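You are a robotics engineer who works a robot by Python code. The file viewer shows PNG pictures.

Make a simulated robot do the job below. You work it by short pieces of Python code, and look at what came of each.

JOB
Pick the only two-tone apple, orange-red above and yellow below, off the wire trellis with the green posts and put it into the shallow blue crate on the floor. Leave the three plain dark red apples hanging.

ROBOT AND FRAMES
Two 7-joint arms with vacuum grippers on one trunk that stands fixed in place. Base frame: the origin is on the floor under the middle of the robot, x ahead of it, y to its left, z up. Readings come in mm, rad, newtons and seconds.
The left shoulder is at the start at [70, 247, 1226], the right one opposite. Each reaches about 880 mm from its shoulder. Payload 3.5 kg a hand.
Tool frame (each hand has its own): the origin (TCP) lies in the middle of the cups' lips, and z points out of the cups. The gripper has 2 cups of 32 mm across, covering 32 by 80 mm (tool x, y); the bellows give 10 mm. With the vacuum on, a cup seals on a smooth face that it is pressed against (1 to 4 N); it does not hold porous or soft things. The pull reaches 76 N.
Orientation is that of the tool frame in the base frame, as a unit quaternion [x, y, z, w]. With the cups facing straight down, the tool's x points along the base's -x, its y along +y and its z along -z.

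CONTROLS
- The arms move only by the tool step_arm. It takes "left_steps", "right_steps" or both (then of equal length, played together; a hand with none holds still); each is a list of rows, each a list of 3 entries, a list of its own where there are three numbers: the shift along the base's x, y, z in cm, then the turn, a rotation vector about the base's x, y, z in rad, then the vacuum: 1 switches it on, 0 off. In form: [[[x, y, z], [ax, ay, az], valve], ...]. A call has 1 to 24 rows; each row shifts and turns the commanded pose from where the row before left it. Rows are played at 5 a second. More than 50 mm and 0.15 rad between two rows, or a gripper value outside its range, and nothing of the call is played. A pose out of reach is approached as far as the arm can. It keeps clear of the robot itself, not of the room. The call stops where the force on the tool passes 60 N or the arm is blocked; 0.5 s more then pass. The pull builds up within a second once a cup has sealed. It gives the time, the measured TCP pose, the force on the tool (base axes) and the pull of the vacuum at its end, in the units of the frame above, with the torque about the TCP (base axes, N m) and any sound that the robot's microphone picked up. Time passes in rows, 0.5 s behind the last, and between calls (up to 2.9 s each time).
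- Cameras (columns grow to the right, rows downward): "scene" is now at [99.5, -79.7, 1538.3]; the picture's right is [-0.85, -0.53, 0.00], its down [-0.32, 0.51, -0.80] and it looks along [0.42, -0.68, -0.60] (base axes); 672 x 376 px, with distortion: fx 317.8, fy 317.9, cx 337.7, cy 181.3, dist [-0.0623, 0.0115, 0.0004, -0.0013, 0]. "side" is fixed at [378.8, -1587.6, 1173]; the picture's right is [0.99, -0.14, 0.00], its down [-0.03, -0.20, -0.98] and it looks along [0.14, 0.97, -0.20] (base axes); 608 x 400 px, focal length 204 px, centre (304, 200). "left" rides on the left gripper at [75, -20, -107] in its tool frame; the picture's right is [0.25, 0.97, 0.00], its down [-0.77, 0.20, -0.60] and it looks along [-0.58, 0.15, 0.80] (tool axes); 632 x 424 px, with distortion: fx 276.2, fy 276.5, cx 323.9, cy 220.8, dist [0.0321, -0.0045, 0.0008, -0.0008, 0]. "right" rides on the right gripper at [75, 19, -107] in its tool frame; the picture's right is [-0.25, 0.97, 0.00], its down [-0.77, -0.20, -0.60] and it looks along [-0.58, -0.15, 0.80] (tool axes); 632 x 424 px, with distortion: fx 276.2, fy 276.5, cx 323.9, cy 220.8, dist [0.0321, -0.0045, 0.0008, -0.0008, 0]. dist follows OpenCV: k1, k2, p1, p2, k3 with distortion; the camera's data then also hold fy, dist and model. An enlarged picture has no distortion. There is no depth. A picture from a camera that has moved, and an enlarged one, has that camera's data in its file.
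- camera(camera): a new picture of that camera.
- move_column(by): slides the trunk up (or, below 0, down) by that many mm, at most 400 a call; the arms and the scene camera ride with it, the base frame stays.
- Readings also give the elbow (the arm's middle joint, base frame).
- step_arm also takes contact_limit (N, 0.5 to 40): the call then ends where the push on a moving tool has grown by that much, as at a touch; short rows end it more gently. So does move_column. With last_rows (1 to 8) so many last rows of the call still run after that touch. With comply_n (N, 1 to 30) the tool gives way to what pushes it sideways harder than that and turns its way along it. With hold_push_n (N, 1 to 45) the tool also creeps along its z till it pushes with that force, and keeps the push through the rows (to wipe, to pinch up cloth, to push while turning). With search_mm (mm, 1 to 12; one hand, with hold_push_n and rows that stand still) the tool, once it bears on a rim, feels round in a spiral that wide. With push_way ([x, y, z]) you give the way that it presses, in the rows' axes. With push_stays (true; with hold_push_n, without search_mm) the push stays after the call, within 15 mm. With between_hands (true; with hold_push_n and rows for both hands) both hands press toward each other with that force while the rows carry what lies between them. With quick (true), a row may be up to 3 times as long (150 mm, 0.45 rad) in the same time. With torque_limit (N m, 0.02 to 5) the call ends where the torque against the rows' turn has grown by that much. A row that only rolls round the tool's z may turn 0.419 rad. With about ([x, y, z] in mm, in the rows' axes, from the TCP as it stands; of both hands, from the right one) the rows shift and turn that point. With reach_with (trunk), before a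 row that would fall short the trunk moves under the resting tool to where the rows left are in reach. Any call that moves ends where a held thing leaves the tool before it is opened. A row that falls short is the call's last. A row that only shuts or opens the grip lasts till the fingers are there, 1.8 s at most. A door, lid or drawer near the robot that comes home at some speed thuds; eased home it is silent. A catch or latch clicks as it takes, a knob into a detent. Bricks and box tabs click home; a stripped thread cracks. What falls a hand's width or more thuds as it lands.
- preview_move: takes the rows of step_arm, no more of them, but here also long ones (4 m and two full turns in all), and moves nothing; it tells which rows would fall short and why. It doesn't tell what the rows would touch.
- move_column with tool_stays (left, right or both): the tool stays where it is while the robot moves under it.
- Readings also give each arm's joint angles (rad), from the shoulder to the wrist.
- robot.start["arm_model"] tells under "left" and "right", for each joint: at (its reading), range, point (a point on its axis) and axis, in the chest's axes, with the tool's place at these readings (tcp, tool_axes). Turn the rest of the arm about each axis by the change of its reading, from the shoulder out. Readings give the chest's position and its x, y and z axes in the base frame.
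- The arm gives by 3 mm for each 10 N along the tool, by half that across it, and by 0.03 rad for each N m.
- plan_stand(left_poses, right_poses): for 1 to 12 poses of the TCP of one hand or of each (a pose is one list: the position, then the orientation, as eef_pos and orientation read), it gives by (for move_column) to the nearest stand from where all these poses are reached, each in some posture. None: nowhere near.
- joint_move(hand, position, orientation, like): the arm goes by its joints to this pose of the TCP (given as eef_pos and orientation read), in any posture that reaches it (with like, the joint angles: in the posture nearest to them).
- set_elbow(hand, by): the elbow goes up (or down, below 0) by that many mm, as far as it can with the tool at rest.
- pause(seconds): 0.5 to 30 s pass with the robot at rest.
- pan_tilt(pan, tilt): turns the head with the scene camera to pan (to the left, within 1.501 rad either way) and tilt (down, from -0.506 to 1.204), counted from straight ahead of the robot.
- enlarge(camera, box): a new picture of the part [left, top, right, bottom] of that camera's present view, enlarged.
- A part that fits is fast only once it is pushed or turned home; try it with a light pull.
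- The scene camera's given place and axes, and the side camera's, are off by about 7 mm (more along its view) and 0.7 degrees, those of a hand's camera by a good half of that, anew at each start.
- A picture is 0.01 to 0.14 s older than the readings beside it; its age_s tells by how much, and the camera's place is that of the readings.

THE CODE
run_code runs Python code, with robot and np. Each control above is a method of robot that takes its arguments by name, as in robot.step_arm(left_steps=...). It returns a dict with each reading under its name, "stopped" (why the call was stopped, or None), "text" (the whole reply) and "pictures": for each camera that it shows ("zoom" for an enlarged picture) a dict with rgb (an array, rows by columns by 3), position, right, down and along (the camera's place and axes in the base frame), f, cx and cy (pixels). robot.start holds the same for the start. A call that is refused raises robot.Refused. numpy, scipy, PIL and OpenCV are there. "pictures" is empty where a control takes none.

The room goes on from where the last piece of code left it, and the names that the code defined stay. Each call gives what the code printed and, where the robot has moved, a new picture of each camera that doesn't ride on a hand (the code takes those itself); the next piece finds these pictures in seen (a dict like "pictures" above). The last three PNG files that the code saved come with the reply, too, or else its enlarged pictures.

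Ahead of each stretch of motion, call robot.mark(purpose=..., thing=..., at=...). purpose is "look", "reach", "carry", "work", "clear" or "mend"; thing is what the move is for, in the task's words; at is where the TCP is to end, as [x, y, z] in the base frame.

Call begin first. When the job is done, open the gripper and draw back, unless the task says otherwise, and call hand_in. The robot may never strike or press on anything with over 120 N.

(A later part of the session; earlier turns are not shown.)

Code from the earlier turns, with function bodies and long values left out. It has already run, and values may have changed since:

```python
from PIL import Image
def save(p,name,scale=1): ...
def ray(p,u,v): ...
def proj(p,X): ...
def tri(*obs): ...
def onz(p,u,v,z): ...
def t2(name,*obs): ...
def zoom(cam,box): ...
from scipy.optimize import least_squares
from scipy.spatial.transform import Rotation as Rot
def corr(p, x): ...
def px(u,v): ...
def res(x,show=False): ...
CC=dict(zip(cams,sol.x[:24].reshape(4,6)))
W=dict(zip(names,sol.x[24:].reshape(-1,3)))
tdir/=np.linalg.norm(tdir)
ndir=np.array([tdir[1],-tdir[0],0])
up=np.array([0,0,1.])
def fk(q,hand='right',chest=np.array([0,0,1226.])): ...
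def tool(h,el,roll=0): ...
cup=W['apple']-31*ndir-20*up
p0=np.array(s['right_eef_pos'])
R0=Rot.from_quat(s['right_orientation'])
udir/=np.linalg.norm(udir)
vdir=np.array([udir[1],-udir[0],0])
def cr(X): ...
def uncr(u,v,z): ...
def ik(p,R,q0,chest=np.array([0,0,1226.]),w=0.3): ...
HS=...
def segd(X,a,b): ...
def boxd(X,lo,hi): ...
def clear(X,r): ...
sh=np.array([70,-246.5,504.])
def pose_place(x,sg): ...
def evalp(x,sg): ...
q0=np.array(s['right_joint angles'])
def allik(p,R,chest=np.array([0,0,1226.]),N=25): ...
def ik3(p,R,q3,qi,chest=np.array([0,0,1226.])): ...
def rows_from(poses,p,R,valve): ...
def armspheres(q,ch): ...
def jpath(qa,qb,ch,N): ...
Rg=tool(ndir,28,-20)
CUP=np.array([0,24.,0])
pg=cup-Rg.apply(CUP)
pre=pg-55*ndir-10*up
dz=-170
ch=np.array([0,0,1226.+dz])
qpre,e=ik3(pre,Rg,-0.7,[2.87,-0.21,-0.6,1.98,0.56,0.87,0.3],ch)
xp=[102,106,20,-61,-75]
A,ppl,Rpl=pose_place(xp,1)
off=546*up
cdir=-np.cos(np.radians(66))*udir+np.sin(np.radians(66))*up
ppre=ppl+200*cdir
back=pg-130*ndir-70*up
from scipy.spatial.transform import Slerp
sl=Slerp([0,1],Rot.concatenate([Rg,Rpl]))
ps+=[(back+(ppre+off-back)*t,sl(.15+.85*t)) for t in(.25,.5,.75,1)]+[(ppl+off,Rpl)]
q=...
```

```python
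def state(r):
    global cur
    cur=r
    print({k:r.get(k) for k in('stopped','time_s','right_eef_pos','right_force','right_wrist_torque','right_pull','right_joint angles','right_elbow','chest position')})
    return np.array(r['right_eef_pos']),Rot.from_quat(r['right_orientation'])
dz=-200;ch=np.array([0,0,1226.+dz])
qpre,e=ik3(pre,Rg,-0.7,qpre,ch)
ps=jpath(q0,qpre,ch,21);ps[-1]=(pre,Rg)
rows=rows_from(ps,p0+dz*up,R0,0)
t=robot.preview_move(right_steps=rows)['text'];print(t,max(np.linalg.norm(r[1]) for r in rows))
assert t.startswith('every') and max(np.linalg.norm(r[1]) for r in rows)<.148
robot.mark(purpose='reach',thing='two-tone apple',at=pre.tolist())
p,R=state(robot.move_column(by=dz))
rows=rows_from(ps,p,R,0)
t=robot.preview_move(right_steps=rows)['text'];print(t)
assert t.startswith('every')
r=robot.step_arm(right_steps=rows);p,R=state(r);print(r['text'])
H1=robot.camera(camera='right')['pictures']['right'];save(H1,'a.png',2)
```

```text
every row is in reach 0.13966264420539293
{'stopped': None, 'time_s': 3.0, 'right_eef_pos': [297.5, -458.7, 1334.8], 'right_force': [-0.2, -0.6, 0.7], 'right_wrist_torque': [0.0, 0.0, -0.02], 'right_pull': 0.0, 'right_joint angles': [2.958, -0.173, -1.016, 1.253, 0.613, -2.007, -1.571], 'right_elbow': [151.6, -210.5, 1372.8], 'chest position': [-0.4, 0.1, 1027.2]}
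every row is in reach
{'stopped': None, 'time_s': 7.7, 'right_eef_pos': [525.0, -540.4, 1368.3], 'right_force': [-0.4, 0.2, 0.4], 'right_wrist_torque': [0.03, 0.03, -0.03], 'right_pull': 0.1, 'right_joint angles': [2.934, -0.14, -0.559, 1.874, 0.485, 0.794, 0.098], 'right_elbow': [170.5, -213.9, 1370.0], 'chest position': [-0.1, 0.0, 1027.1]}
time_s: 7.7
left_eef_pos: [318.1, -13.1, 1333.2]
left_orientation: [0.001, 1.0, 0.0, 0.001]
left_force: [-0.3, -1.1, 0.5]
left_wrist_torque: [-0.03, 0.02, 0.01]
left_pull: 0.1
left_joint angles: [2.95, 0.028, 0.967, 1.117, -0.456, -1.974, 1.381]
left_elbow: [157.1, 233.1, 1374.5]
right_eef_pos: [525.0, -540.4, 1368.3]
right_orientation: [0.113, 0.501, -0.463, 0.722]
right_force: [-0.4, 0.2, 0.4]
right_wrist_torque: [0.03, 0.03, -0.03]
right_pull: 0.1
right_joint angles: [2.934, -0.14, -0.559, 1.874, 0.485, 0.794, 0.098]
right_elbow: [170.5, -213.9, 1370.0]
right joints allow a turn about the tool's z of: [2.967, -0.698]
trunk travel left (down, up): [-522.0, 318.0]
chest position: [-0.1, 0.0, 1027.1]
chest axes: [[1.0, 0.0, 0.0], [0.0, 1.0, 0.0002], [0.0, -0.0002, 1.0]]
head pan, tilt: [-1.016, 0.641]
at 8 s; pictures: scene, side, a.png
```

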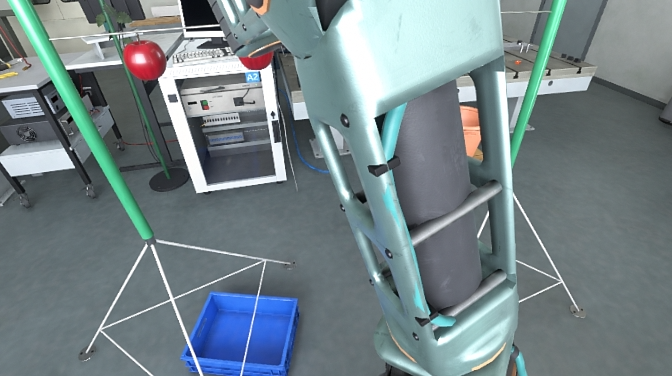

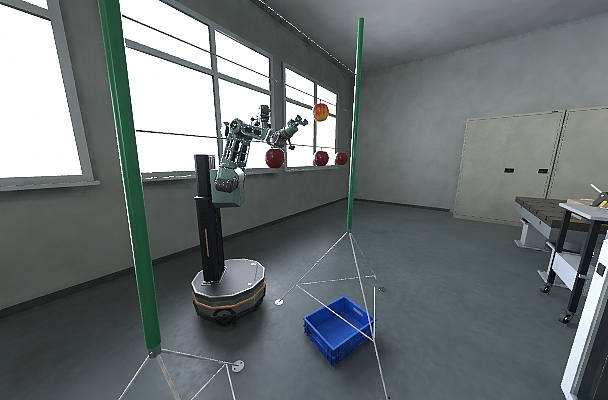

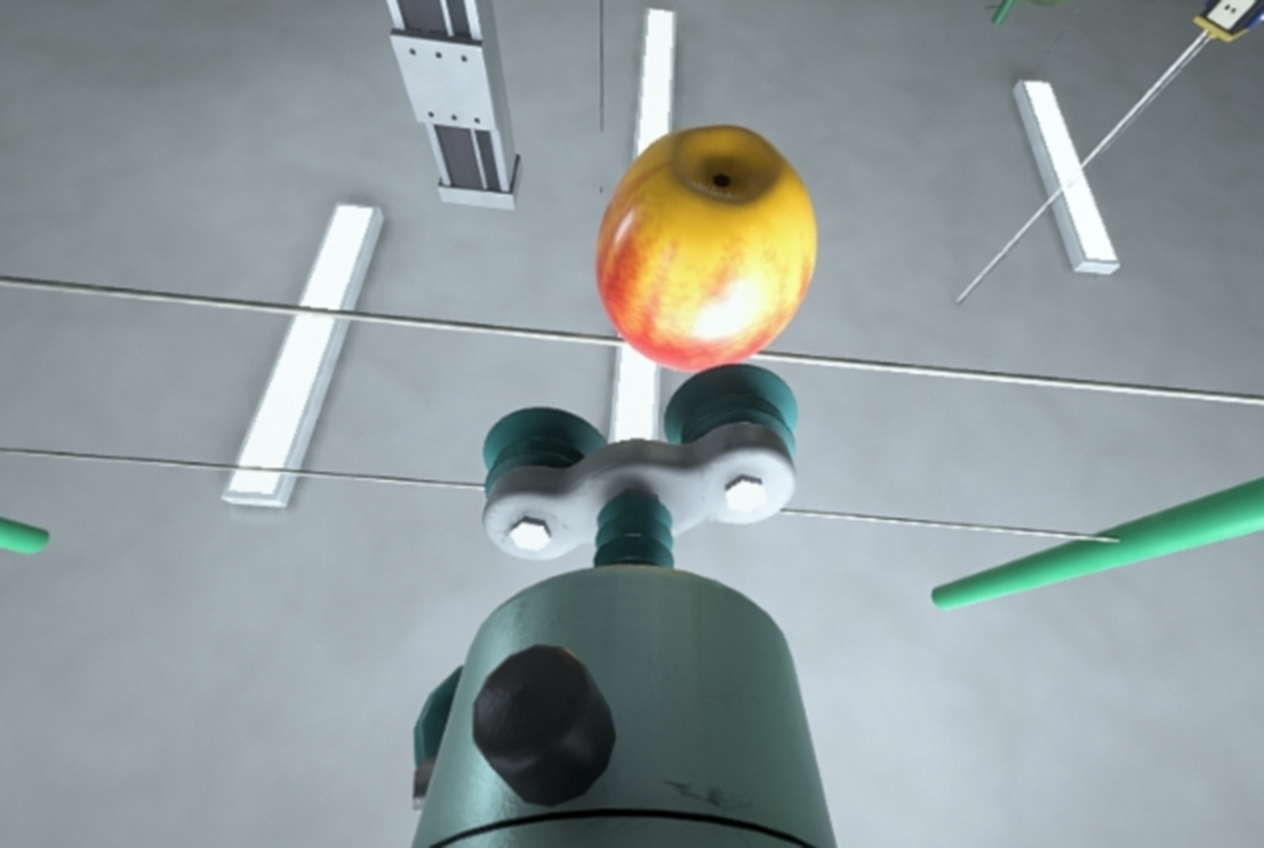

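```python
from PIL import ImageDraw
def overlay(pic,sets,name,sc=2):
    im=Image.fromarray(np.asarray(pic['rgb']).astype(np.uint8));im=im.resize((im.width*sc,im.height*sc),Image.LANCZOS);d=ImageDraw.Draw(im)
    for X,c in sets:
        for u,v in proj(pic,X)*sc: d.ellipse([u-1.5,v-1.5,u+1.5,v+1.5],fill=c)
    im.save(name)
th=np.linspace(0,2*np.pi,36,endpoint=False)
def cups(p,R): return np.vstack([p+R.apply(np.c_[16*np.cos(th),16*np.sin(th)+y,0*th]) for y in(24,-24)])
def ring(pic,C,r):
    a=C-pic['position'];dd=np.linalg.norm(a);a/=dd;h=np.cross(a,up);h/=np.linalg.norm(h);v=np.cross(h,a);r=r/np.sqrt(1-(r/dd)**2)
    return np.vstack([C+r*(np.outer(np.cos(th),h)+np.outer(np.sin(th),v)),C])
h=corr(H1,CC['r'])
overlay(h,[(cups(p,R),'white'),(ring(h,W['apple'],39.5),'blue'),(W['apple']-30*up,'cyan')],'a.png')
overlay(H1,[(cups(p,R),'white'),(ring(H1,W['apple'],39.5),'blue'),(W['apple']-30*up,'cyan')],'c.png')
z=corr(zoom('side',[265,85,361,149]),CC['d'])
overlay(z,[(cups(p,R),'red'),(ring(z,W['apple'],39.5),'blue')],'b.png')
```

```text
at 8 s; pictures: a.png, c.png, b.png
```

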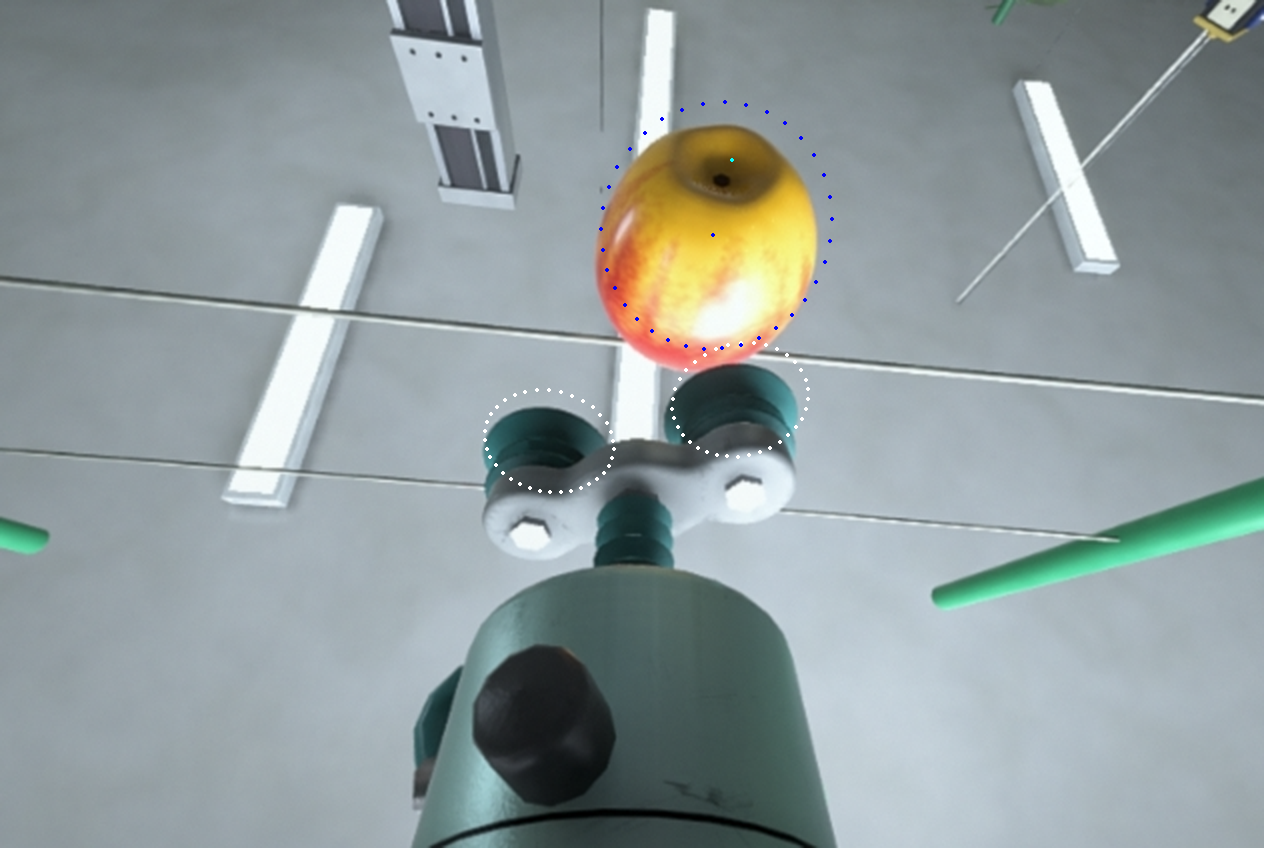

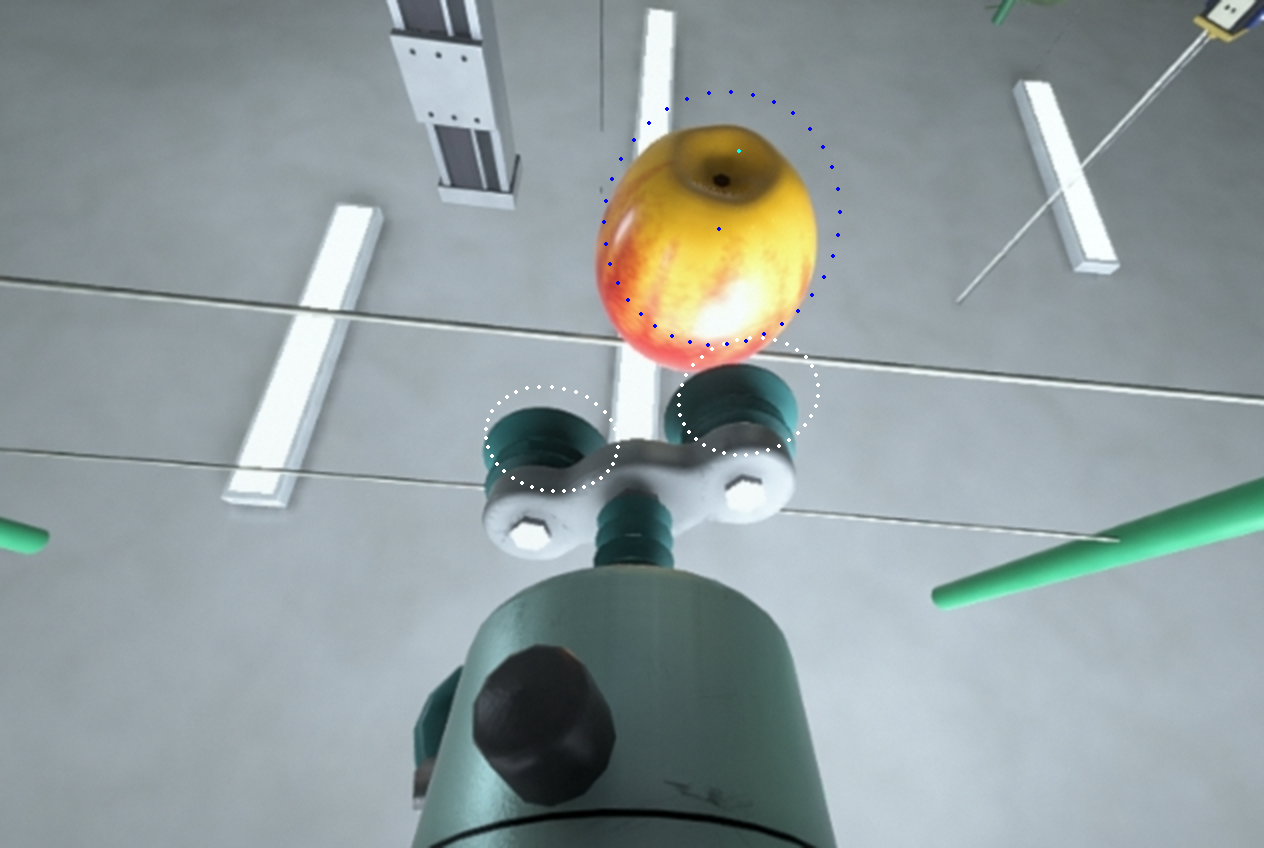

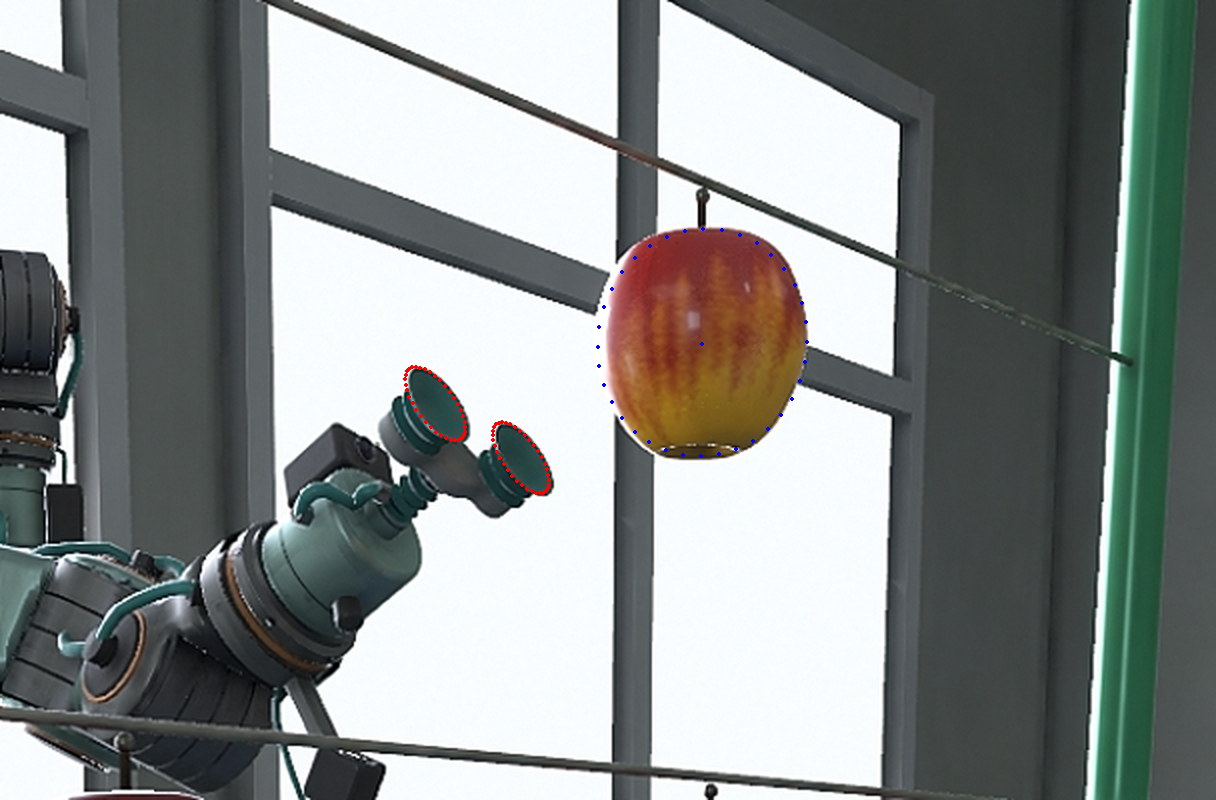

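```python
pg=cup-Rg.apply(CUP)-1.0*tdir
cmd=pre.copy()
way=[pre+(pg-pre)*t for t in(.2,.42,.62,.78,.9,1)]+[pg+d*ndir for d in(4,7,10)]
robot.mark(purpose='reach',thing='two-tone apple',at=way[-1].tolist())
rows=rows_from([(w,Rg) for w in way],cmd,Rg,1)
r=robot.step_arm(right_steps=rows,contact_limit=6);p,R=state(r);cmd=way[-1]
def look():
    global H,zs
    H=robot.camera(camera='right')['pictures']['right'];save(H,'a.png',2)
    zs=corr(zoom('side',[265,85,361,149]),CC['d'])
    overlay(zs,[(cups(p,R),'red'),(ring(zs,W['apple'],39.5),'blue')],'b.png')
look()
```

```text
{'stopped': None, 'time_s': 10.9, 'right_eef_pos': [571.2, -586.2, 1376.3], 'right_force': [-0.6, -0.9, -0.4], 'right_wrist_torque': [-0.07, 0.45, 0.71], 'right_pull': 37.6, 'right_joint angles': [2.796, -0.066, -0.686, 1.653, 0.302, 0.735, 0.031], 'right_elbow': [212.1, -242.9, 1354.9], 'chest position': [-0.0, 0.1, 1027.2]}
at 11 s; pictures: scene, side, a.png, b.png
```

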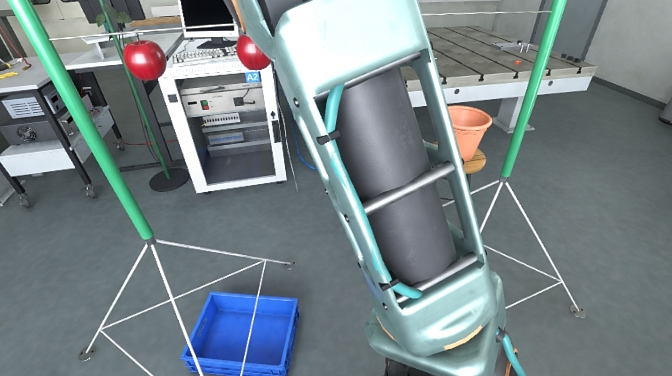

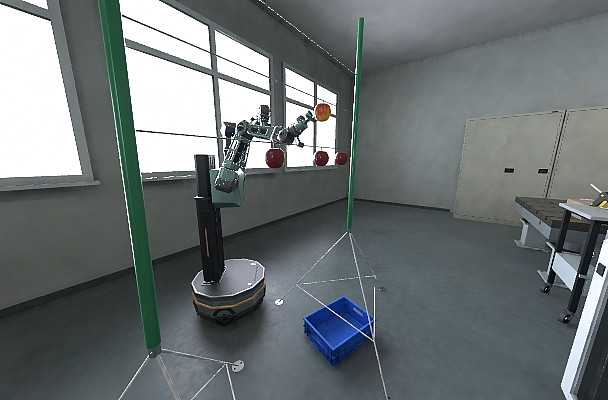

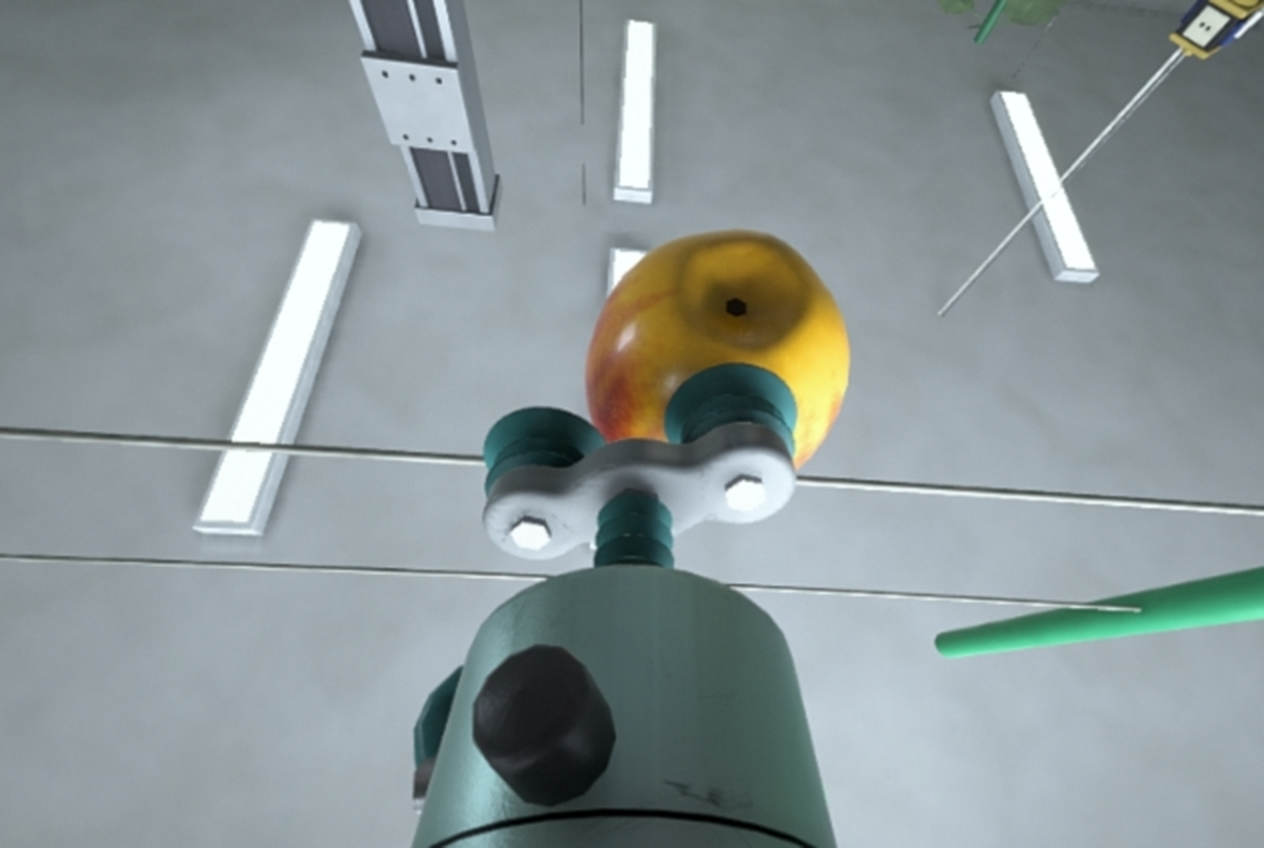

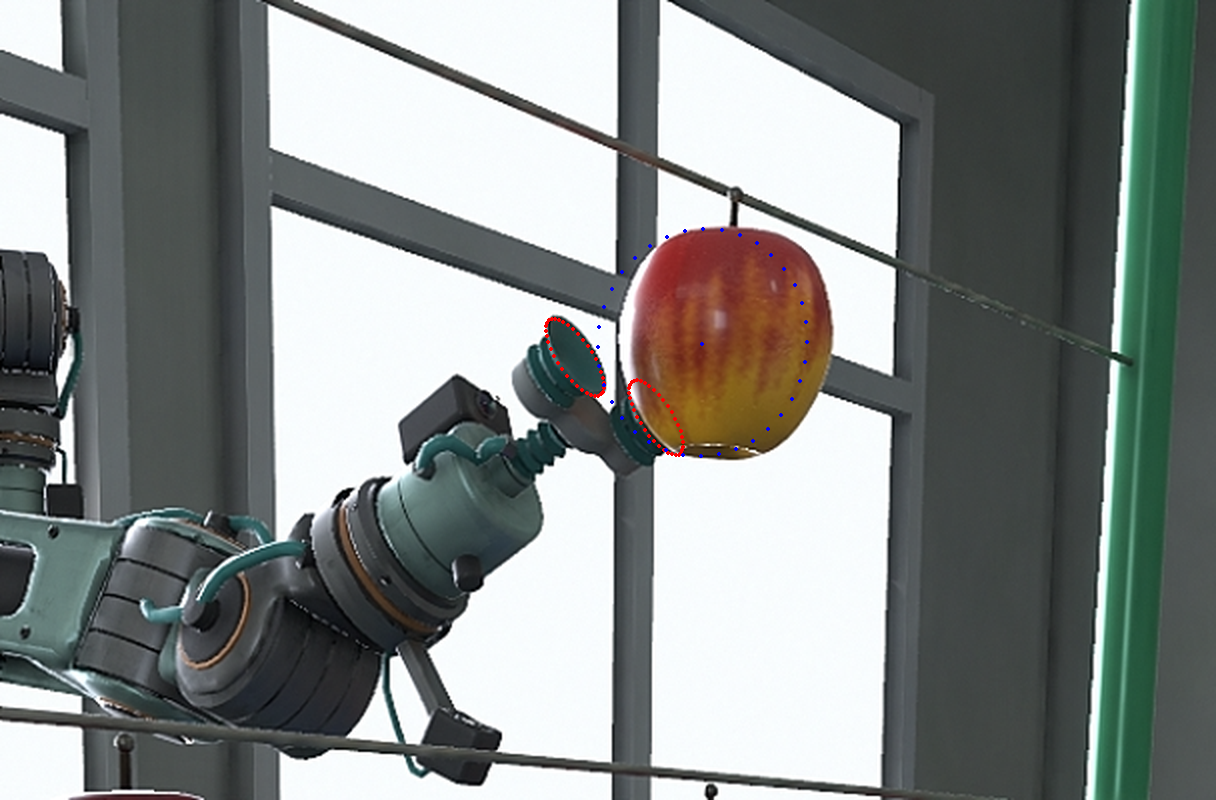

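```python
pd=-np.cos(np.radians(56))*ndir-np.sin(np.radians(56))*up
end=pg+60*pd
way=[cmd+(end-cmd)*t for t in np.linspace(0,1,15)[1:]]
AOFF=np.array([0,24,37.])
for w in way[::4]+[way[-1]]:
    c=clear(np.vstack([w+Rg.apply(HS[:,:3]),w+Rg.apply(AOFF)]),np.r_[HS[:,3],42]);print({k:round(v) for k,v in c.items() if v<90})
rows=rows_from([(w,Rg) for w in way],cmd,Rg,1)
t=robot.preview_move(right_steps=rows)['text'];print(t);assert t.startswith('every')
robot.mark(purpose='work',thing='two-tone apple',at=end.tolist())
r=robot.step_arm(right_steps=rows,contact_limit=18);p,R=state(r);print(r['text']);cmd=end
look()
```

```text
{'wire1235': 71, 'wire1450': 20, 'b2': 59}
{'wire1235': 83, 'wire1450': 34, 'b2': 63}
{'wire1235': 80, 'wire1450': 50, 'b2': 69}
{'wire1235': 68, 'wire1450': 66, 'b2': 77}
{'wire1235': 66, 'wire1450': 70, 'b2': 79}
every row is in reach
{'stopped': None, 'time_s': 14.8, 'right_eef_pos': [540.0, -555.9, 1327.6], 'right_force': [0.2, -0.1, -0.6], 'right_wrist_torque': [-0.04, 0.45, 0.71], 'right_pull': 37.9, 'right_joint angles': [2.836, -0.12, -0.607, 1.894, 0.476, 0.887, 0.175], 'right_elbow': [200.6, -221.2, 1359.4], 'chest position': [-0.0, 0.2, 1027.2]}
time_s: 14.8
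left_eef_pos: [318.1, -12.9, 1333.1]
left_orientation: [0.001, 1.0, 0.0, 0.001]
left_force: [-0.5, -0.1, 0.2]
left_wrist_torque: [-0.01, 0.02, -0.03]
left_pull: 0.1
left_joint angles: [2.95, 0.028, 0.967, 1.117, -0.456, -1.972, 1.381]
left_elbow: [157.1, 233.1, 1374.5]
right_eef_pos: [540.0, -555.9, 1327.6]
right_orientation: [0.102, 0.509, -0.453, 0.724]
right_force: [0.2, -0.1, -0.6]
right_wrist_torque: [-0.04, 0.45, 0.71]
right_pull: 37.9
right_joint angles: [2.836, -0.12, -0.607, 1.894, 0.476, 0.887, 0.175]
right_elbow: [200.6, -221.2, 1359.4]
right joints allow a turn about the tool's z of: [2.967, -0.873]
trunk travel left (down, up): [-522.0, 318.0]
chest position: [-0.0, 0.2, 1027.2]
chest axes: [[1.0, 0.0, -0.0001], [0.0, 1.0, 0.0], [0.0001, 0.0, 1.0]]
head pan, tilt: [-1.016, 0.641]
at 15 s; pictures: scene, side, a.png, b.png
```

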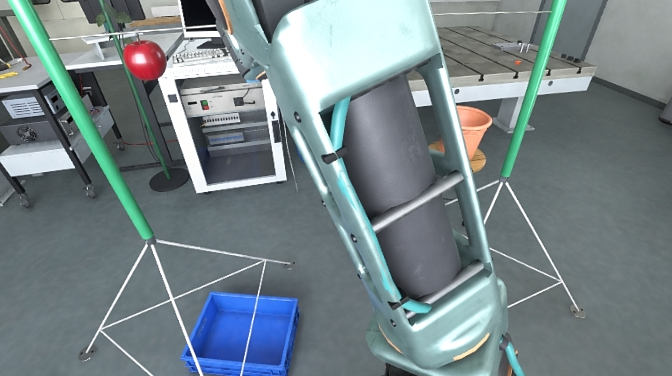

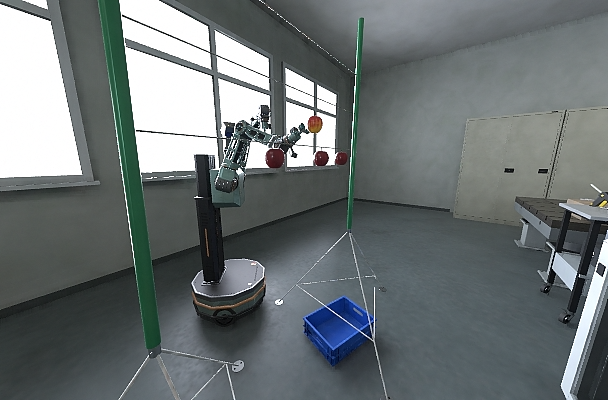

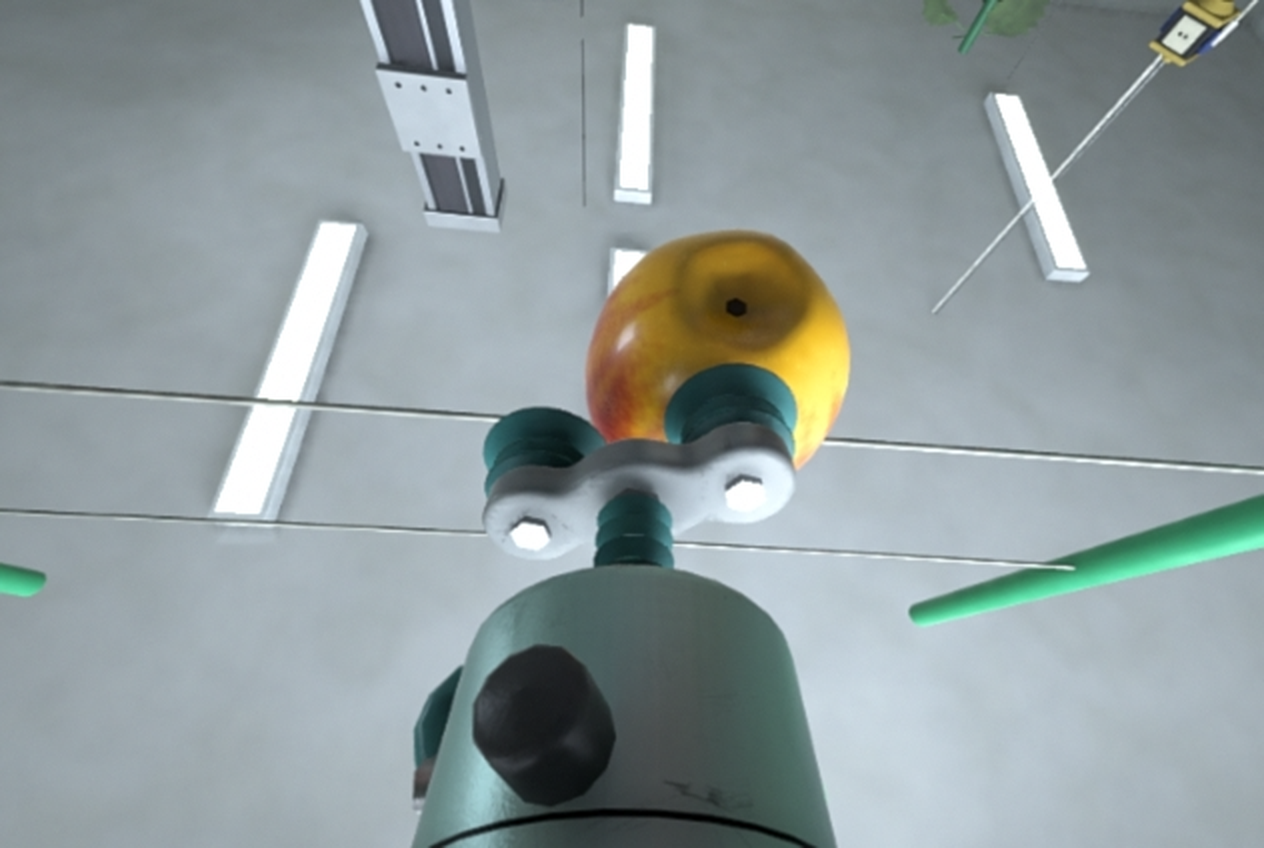

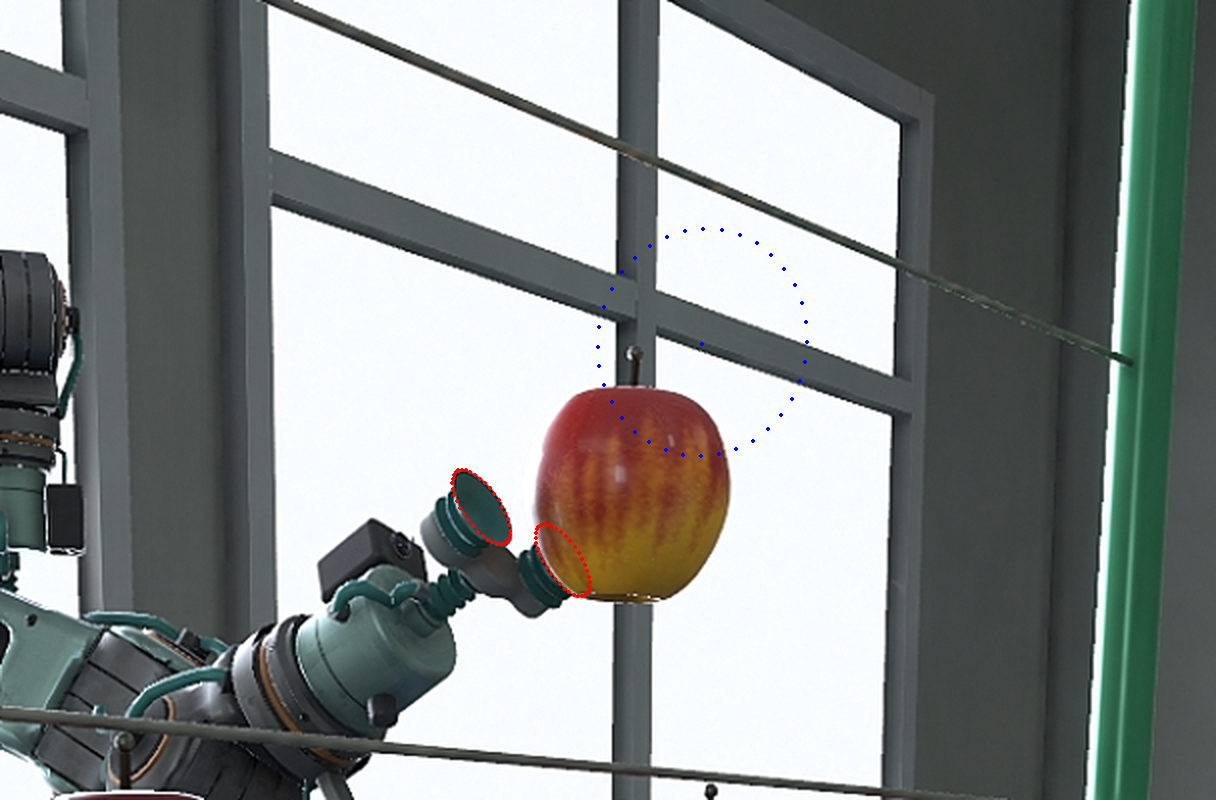

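```python
CC['r2']=CC['r']+np.array([0,0,0,1.9,-4.4,-0.5])
Ac,e=tri((corr(H,CC['r2']),718/2,367/2),(zs,626/2,495/2));AOFF=R.inv().apply(Ac-p);print(Ac,e,AOFF)
o,d=ray(zs,634/2,354/2);B=o+d*((Ac-o)@tdir)/(d@tdir);BOFF=R.inv().apply(B-p);print(BOFF)
HA=np.vstack([HS,np.r_[AOFF,42],np.r_[BOFF,4]])
def hclear(p,R): return clear(p+R.apply(HA[:,:3]),HA[:,3])
def pp_(u,v,z,R): return uncr(u,v,z)-R.apply(AOFF)
def Rof(az,el,roll): return tool(np.cos(np.radians(az))*udir+np.sin(np.radians(az))*vdir,el,roll)
for ori in[(20,-61,-75),(15,-66,-75),(20,-66,-60)]:
  Rpl=Rof(*ori);print(ori,Rpl.apply(BOFF-AOFF))
  for zz in(55,80,110,140,170,200,230,260):
    best=max(((min(hclear(pp_(u,112,zz,Rpl),Rpl).values()),u) for u in range(40,130,2)))
    print(zz,best,round(np.linalg.norm(pp_(best[1],112,zz,Rpl)+Rpl.apply([0,0,-190])-sh)))
```

```text
[ 580.21 -561.99 1341.79] [0.4, 0.4] [-5.58 22.67 36.2 ]
[-47.18   6.86  62.57]
(20, -61, -75) [ 30.91  40.15 -10.44]
55 (32.35305778708375, 106) 621
80 (31.06947285155715, 100) 608
110 (28.84944265444976, 90) 592
140 (24.940271884718243, 84) 580
170 (26.680419334771074, 70) 564
200 (38.00624975587844, 44) 543
230 (46.76228338862477, 40) 536
260 (63.780630169539776, 40) 533
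(15, -66, -75) [ 26.27  42.47 -13.5 ]
55 (33.24030482249251, 98) 632
80 (30.35804877453215, 94) 621
110 (25.287692341372974, 88) 608
140 (21.063460101710234, 80) 595
170 (26.680419334771074, 70) 582
200 (38.93604983264374, 48) 563
230 (48.18524067235286, 40) 555
260 (63.58917157110456, 40) 552
(20, -66, -60) [ 38.51  33.05 -10.06]
55 (29.53010173890135, 98) 628
80 (29.228983664618475, 92) 616
110 (31.184545927777606, 94) 607
140 (26.883960397178086, 86) 594
170 (26.680419334771074, 70) 578
200 (37.404030124421254, 42) 556
230 (44.541546869862536, 40) 550
260 (62.29029583903176, 40) 548
at 15 s; pictures: none, as the robot has not moved
```

```python
from scipy.optimize import minimize
Rpl=Rof(20,-63,-65);DZ=-515
ppre=pp_(52,112,250,Rpl);ppl=pp_(100,112,50,Rpl)
ch=np.array(cur['chest position']);qa=np.array(cur['right_joint angles'])
qa,e=ik(cmd,Rg,qa,ch)
qb,e=ik3(ppre-DZ*up,Rpl,-0.6,[2.12,0.17,-0.72,1.57,-0.77,-0.06,-1.59],ch);print(qa,qb,e)
sl=Slerp([0,1],Rot.concatenate([Rg,Rpl]));print((Rpl*Rg.inv()).magnitude())
def bez(Ps,t): return (1-t)**3*Ps[0]+3*(1-t)**2*t*Ps[1]+3*(1-t)*t*t*Ps[2]+t**3*Ps[3]
pe=ppre-DZ*up
def mk(a,b,c,pw,N=24):
    Ps=[cmd,cmd-a*ndir-40*up-c*tdir,pe+230*up-b*ndir-c*tdir,pe]
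    tt=np.linspace(0,1,200);X=np.array([bez(Ps,t) for t in tt]);Ls=np.r_[0,np.cumsum(np.linalg.norm(np.diff(X,axis=0),axis=1))]
    w=np.minimum(1,np.minimum((np.arange(N)+1.5)/5,(N-np.arange(N)+.5)/4));f=np.cumsum(w)/w.sum()
    return [(bez(Ps,np.interp(x*Ls[-1],Ls,tt)),sl(min(1,1-(1-min(x,1))**pw))) for x in f],Ls[-1]
for prm in[(120,40,0,1.3),(130,40,40,1.3),(130,40,40,1.8),(150,40,60,1.5)]:
    ps,Ln=mk(*prm);q=qa;cl=[];Q=[]
    for pp,RR in ps:
        q,e=ik(pp,RR,q,ch);Q.append(q);cl.append(round(min(min(clear(*armspheres(q,ch)).values()),min(hclear(pp,RR).values()))))
    rows=rows_from(ps,cmd,Rg,1)
    print(prm,round(Ln),cl,np.min(Q,0),np.max(Q,0),max(np.linalg.norm(r[0]) for r in rows),max(np.linalg.norm(r[1]) for r in rows))
    print(robot.preview_move(right_steps=rows)['text'])
for d in np.linspace(0,DZ,8):
    c=clear(*armspheres(qb,ch+d*up));c2=hclear(pe+d*up,Rpl);print(round(d),min(c,key=c.get),round(min(c.values())),round(min(c2.values())))
```

```text
[ 2.83 -0.12 -0.59  1.88  0.55  0.88  0.22] [ 2.15  0.23 -0.6   1.46 -0.64 -0.21 -1.4 ] 5.005208347638275e-13
2.021609744871772
(120, 40, 0, 1.3) 571 [64, 67, 63, 55, 41, 29, 24, 26, 35, 49, 60, 69, 82, 98, 105, 114, 106, 100, 97, 93, 89, 91, 95, 99] [ 2.11 -0.2  -0.83  1.44 -0.76 -0.18 -1.34] [ 2.96  0.19 -0.61  2.19  0.47  0.9   0.16] 2.6858646256052316 0.11821352909482687
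every row is in reach
(130, 40, 40, 1.3) 577 [64, 68, 65, 59, 43, 30, 23, 22, 29, 43, 60, 69, 81, 97, 106, 115, 111, 104, 99, 94, 89, 90, 94, 98] [ 2.1  -0.21 -0.94  1.44 -0.85 -0.16 -1.36] [ 2.96  0.17 -0.62  2.21  0.46  0.91  0.16] 2.7136918162743373 0.11821352909482687
every row is in reach
(130, 40, 40, 1.8) 577 [64, 67, 63, 56, 42, 31, 25, 28, 37, 51, 58, 66, 79, 87, 92, 91, 82, 78, 79, 79, 80, 85, 91, 96] [ 2.08 -0.2  -1.03  1.43 -0.92 -0.17 -1.33] [ 2.96  0.15 -0.63  2.15  0.42  0.89  0.13] 2.7136918162743373 0.15211705397338832
every row is in reach
(150, 40, 60, 1.5) 590 [63, 69, 67, 65, 52, 41, 33, 32, 38, 49, 65, 72, 82, 96, 103, 111, 101, 94, 91, 87, 84, 86, 92, 96] [ 2.07 -0.22 -1.06  1.43 -0.95 -0.14 -1.37] [ 2.96  0.15 -0.62  2.21  0.44  0.89  0.14] 2.7718615450318733 0.13245992400065357
every row is in reach
0 b2 102 137
-74 b2 159 205
-147 b2 216 192
-221 legB 211 189
-294 legB 201 193
-368 legB 200 171
-441 brace 175 106
-515 brace 116 48
at 15 s; pictures: scene, side
```

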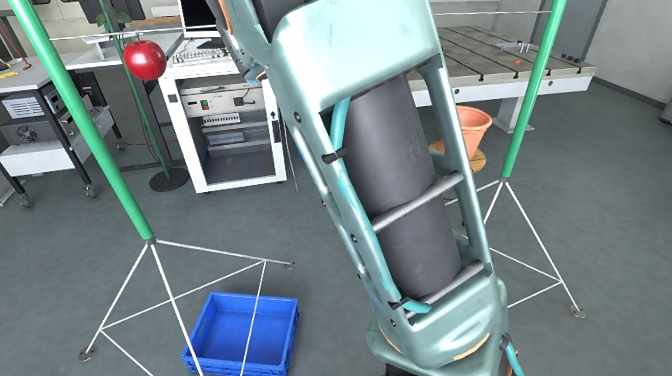

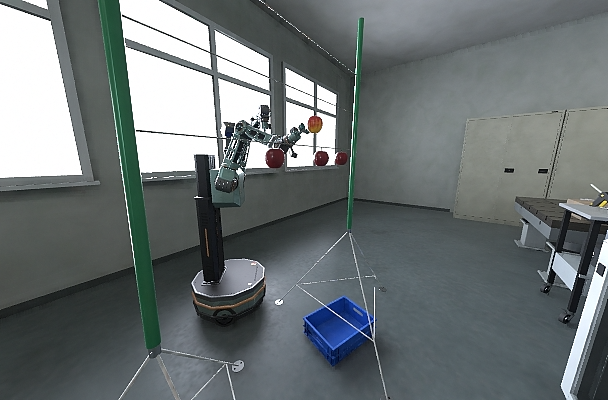

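```python
ppre=pp_(45,112,280,Rpl);pe=ppre-DZ*up
def mk(a,b,c,pw,dzz,N=24):
    Ps=[cmd,cmd-a*ndir-dzz*up-c*tdir,pe+230*up-b*ndir-c*tdir,pe]
    tt=np.linspace(0,1,200);X=np.array([bez(Ps,t) for t in tt]);Ls=np.r_[0,np.cumsum(np.linalg.norm(np.diff(X,axis=0),axis=1))]
    w=np.minimum(1,np.minimum((np.arange(N)+1.5)/5,(N-np.arange(N)+.5)/4));f=np.cumsum(w)/w.sum()
    return [(bez(Ps,np.interp(x*Ls[-1],Ls,tt)),sl(min(1,1-(1-min(x,1))**pw))) for x in f],Ls[-1]
for prm in[(170,60,0,1.6,20),(185,60,30,1.6,20),(200,60,50,1.7,10)]:
    ps,Ln=mk(*prm);q=qa;cl=[];Q=[]
    for pp,RR in ps:
        q,e=ik(pp,RR,q,ch);Q.append(q);cl.append(round(min(min(clear(*armspheres(q,ch)).values()),min(hclear(pp,RR).values()))))
    rows=rows_from(ps,cmd,Rg,1)
    print(prm,round(Ln),cl,np.min(Q,0),np.max(Q,0),max(np.linalg.norm(r[0]) for r in rows),max(np.linalg.norm(r[1]) for r in rows))
    print(robot.preview_move(right_steps=rows)['text'])
```

```text
(170, 60, 0, 1.6, 20) 570 [63, 72, 74, 76, 69, 61, 56, 55, 58, 65, 75, 76, 82, 92, 96, 100, 92, 82, 77, 76, 75, 74, 77, 80] [ 2.13 -0.3  -1.01  1.46 -0.91 -0.19 -1.29] [ 2.96  0.14 -0.62  2.18  0.44  0.88  0.14] 2.6812669215658125 0.13923535910398893
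every row is in reach
(185, 60, 30, 1.6, 20) 578 [63, 73, 75, 79, 73, 66, 59, 56, 58, 64, 74, 78, 82, 91, 97, 100, 96, 85, 79, 77, 75, 74, 76, 79] [ 2.12 -0.3  -1.09  1.45 -0.98 -0.17 -1.31] [ 2.96  0.12 -0.62  2.21  0.43  0.88  0.14] 2.7175774019012513 0.13923535910398893
every row is in reach
(200, 60, 50, 1.7, 10) 591 [62, 74, 78, 84, 81, 74, 67, 63, 63, 67, 75, 80, 82, 90, 96, 98, 95, 83, 77, 76, 74, 72, 75, 78] [ 2.1  -0.3  -1.17  1.44 -1.04 -0.16 -1.32] [ 2.96  0.11 -0.63  2.2   0.42  0.88  0.13] 2.776626721983712 0.14578601474465835
every row is in reach
at 15 s; pictures: scene, side
```

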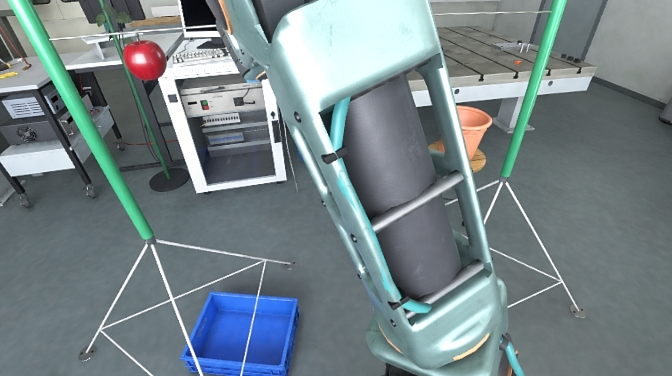

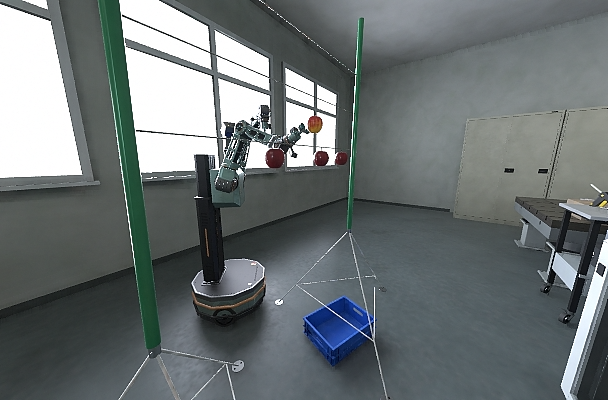

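```python
ps,Ln=mk(185,60,30,1.6,20);rows=rows_from(ps,cmd,Rg,1)
robot.mark(purpose='carry',thing='two-tone apple',at=ppre.tolist())
r=robot.step_arm(right_steps=rows);p,R=state(r)
print(p-pe,(R*Rpl.inv()).magnitude(),r['trunk travel left (down, up)'])
assert r['stopped'] is None and r['right_pull']>30 and np.linalg.norm(p-pe)<10
r=robot.move_column(by=-400);p,R=state(r)
assert r['stopped'] is None and r['right_pull']>30
r=robot.move_column(by=max(DZ+400,r['trunk travel left (down, up)'][0]));p,R=state(r)
print(p-ppre,cr(p+R.apply(AOFF)))
def scenepts():
    return np.vstack([np.linspace(W[a],W[b],40) for a,b in(('c1','c2'),('c2','c3'),('c3','c4'),('c4','c1'),('brA','brB'))])
def look2():
    global H,zs
    H=corr(robot.camera(camera='right')['pictures']['right'],CC['r2'])
    X=scenepts();X=X[((X-H['position'])@H['along'])/np.linalg.norm(X-H['position'],axis=1)>.55]
    overlay(H,[(X,'yellow')],'a.png')
    zs=corr(zoom('side',[245,245,425,370]),CC['d'])
    overlay(zs,[(ring(zs,p+R.apply(AOFF),40)[::3],'cyan')],'b.png')
look2()
```

```text
{'stopped': None, 'time_s': 20.7, 'right_eef_pos': [636.0, -488.2, 834.6], 'right_force': [0.2, 0.3, -0.3], 'right_wrist_torque': [0.24, 0.79, 0.2], 'right_pull': 37.8, 'right_joint angles': [2.087, 0.108, -0.873, 1.414, -0.941, -0.175, -1.22], 'right_elbow': [386.9, -311.2, 1180.1], 'chest position': [-0.1, 0.2, 1027.0]}
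[ 2.03  0.59 -0.91] 0.026826928421293483 [-522.0, 318.0]
{'stopped': None, 'time_s': 26.0, 'right_eef_pos': [633.9, -488.3, 435.8], 'right_force': [-0.3, 0.2, -0.3], 'right_wrist_torque': [0.26, 0.77, 0.19], 'right_pull': 37.5, 'right_joint angles': [2.084, 0.101, -0.885, 1.415, -0.953, -0.168, -1.215], 'right_elbow': [388.2, -309.5, 782.6], 'chest position': [0.5, -0.5, 628.0]}
{'stopped': None, 'time_s': 27.9, 'right_eef_pos': [634.3, -489.4, 321.5], 'right_force': [-0.4, 0.6, 0.7], 'right_wrist_torque': [0.23, 0.84, 0.19], 'right_pull': 37.9, 'right_joint angles': [2.084, 0.103, -0.883, 1.414, -0.953, -0.168, -1.215], 'right_elbow': [387.9, -307.1, 669.6], 'chest position': [0.5, 0.3, 511.4]}
[ 0.33 -0.61  0.99] [ 44.09 112.07 281.1 ]
at 28 s; pictures: scene, side, a.png, b.png
```

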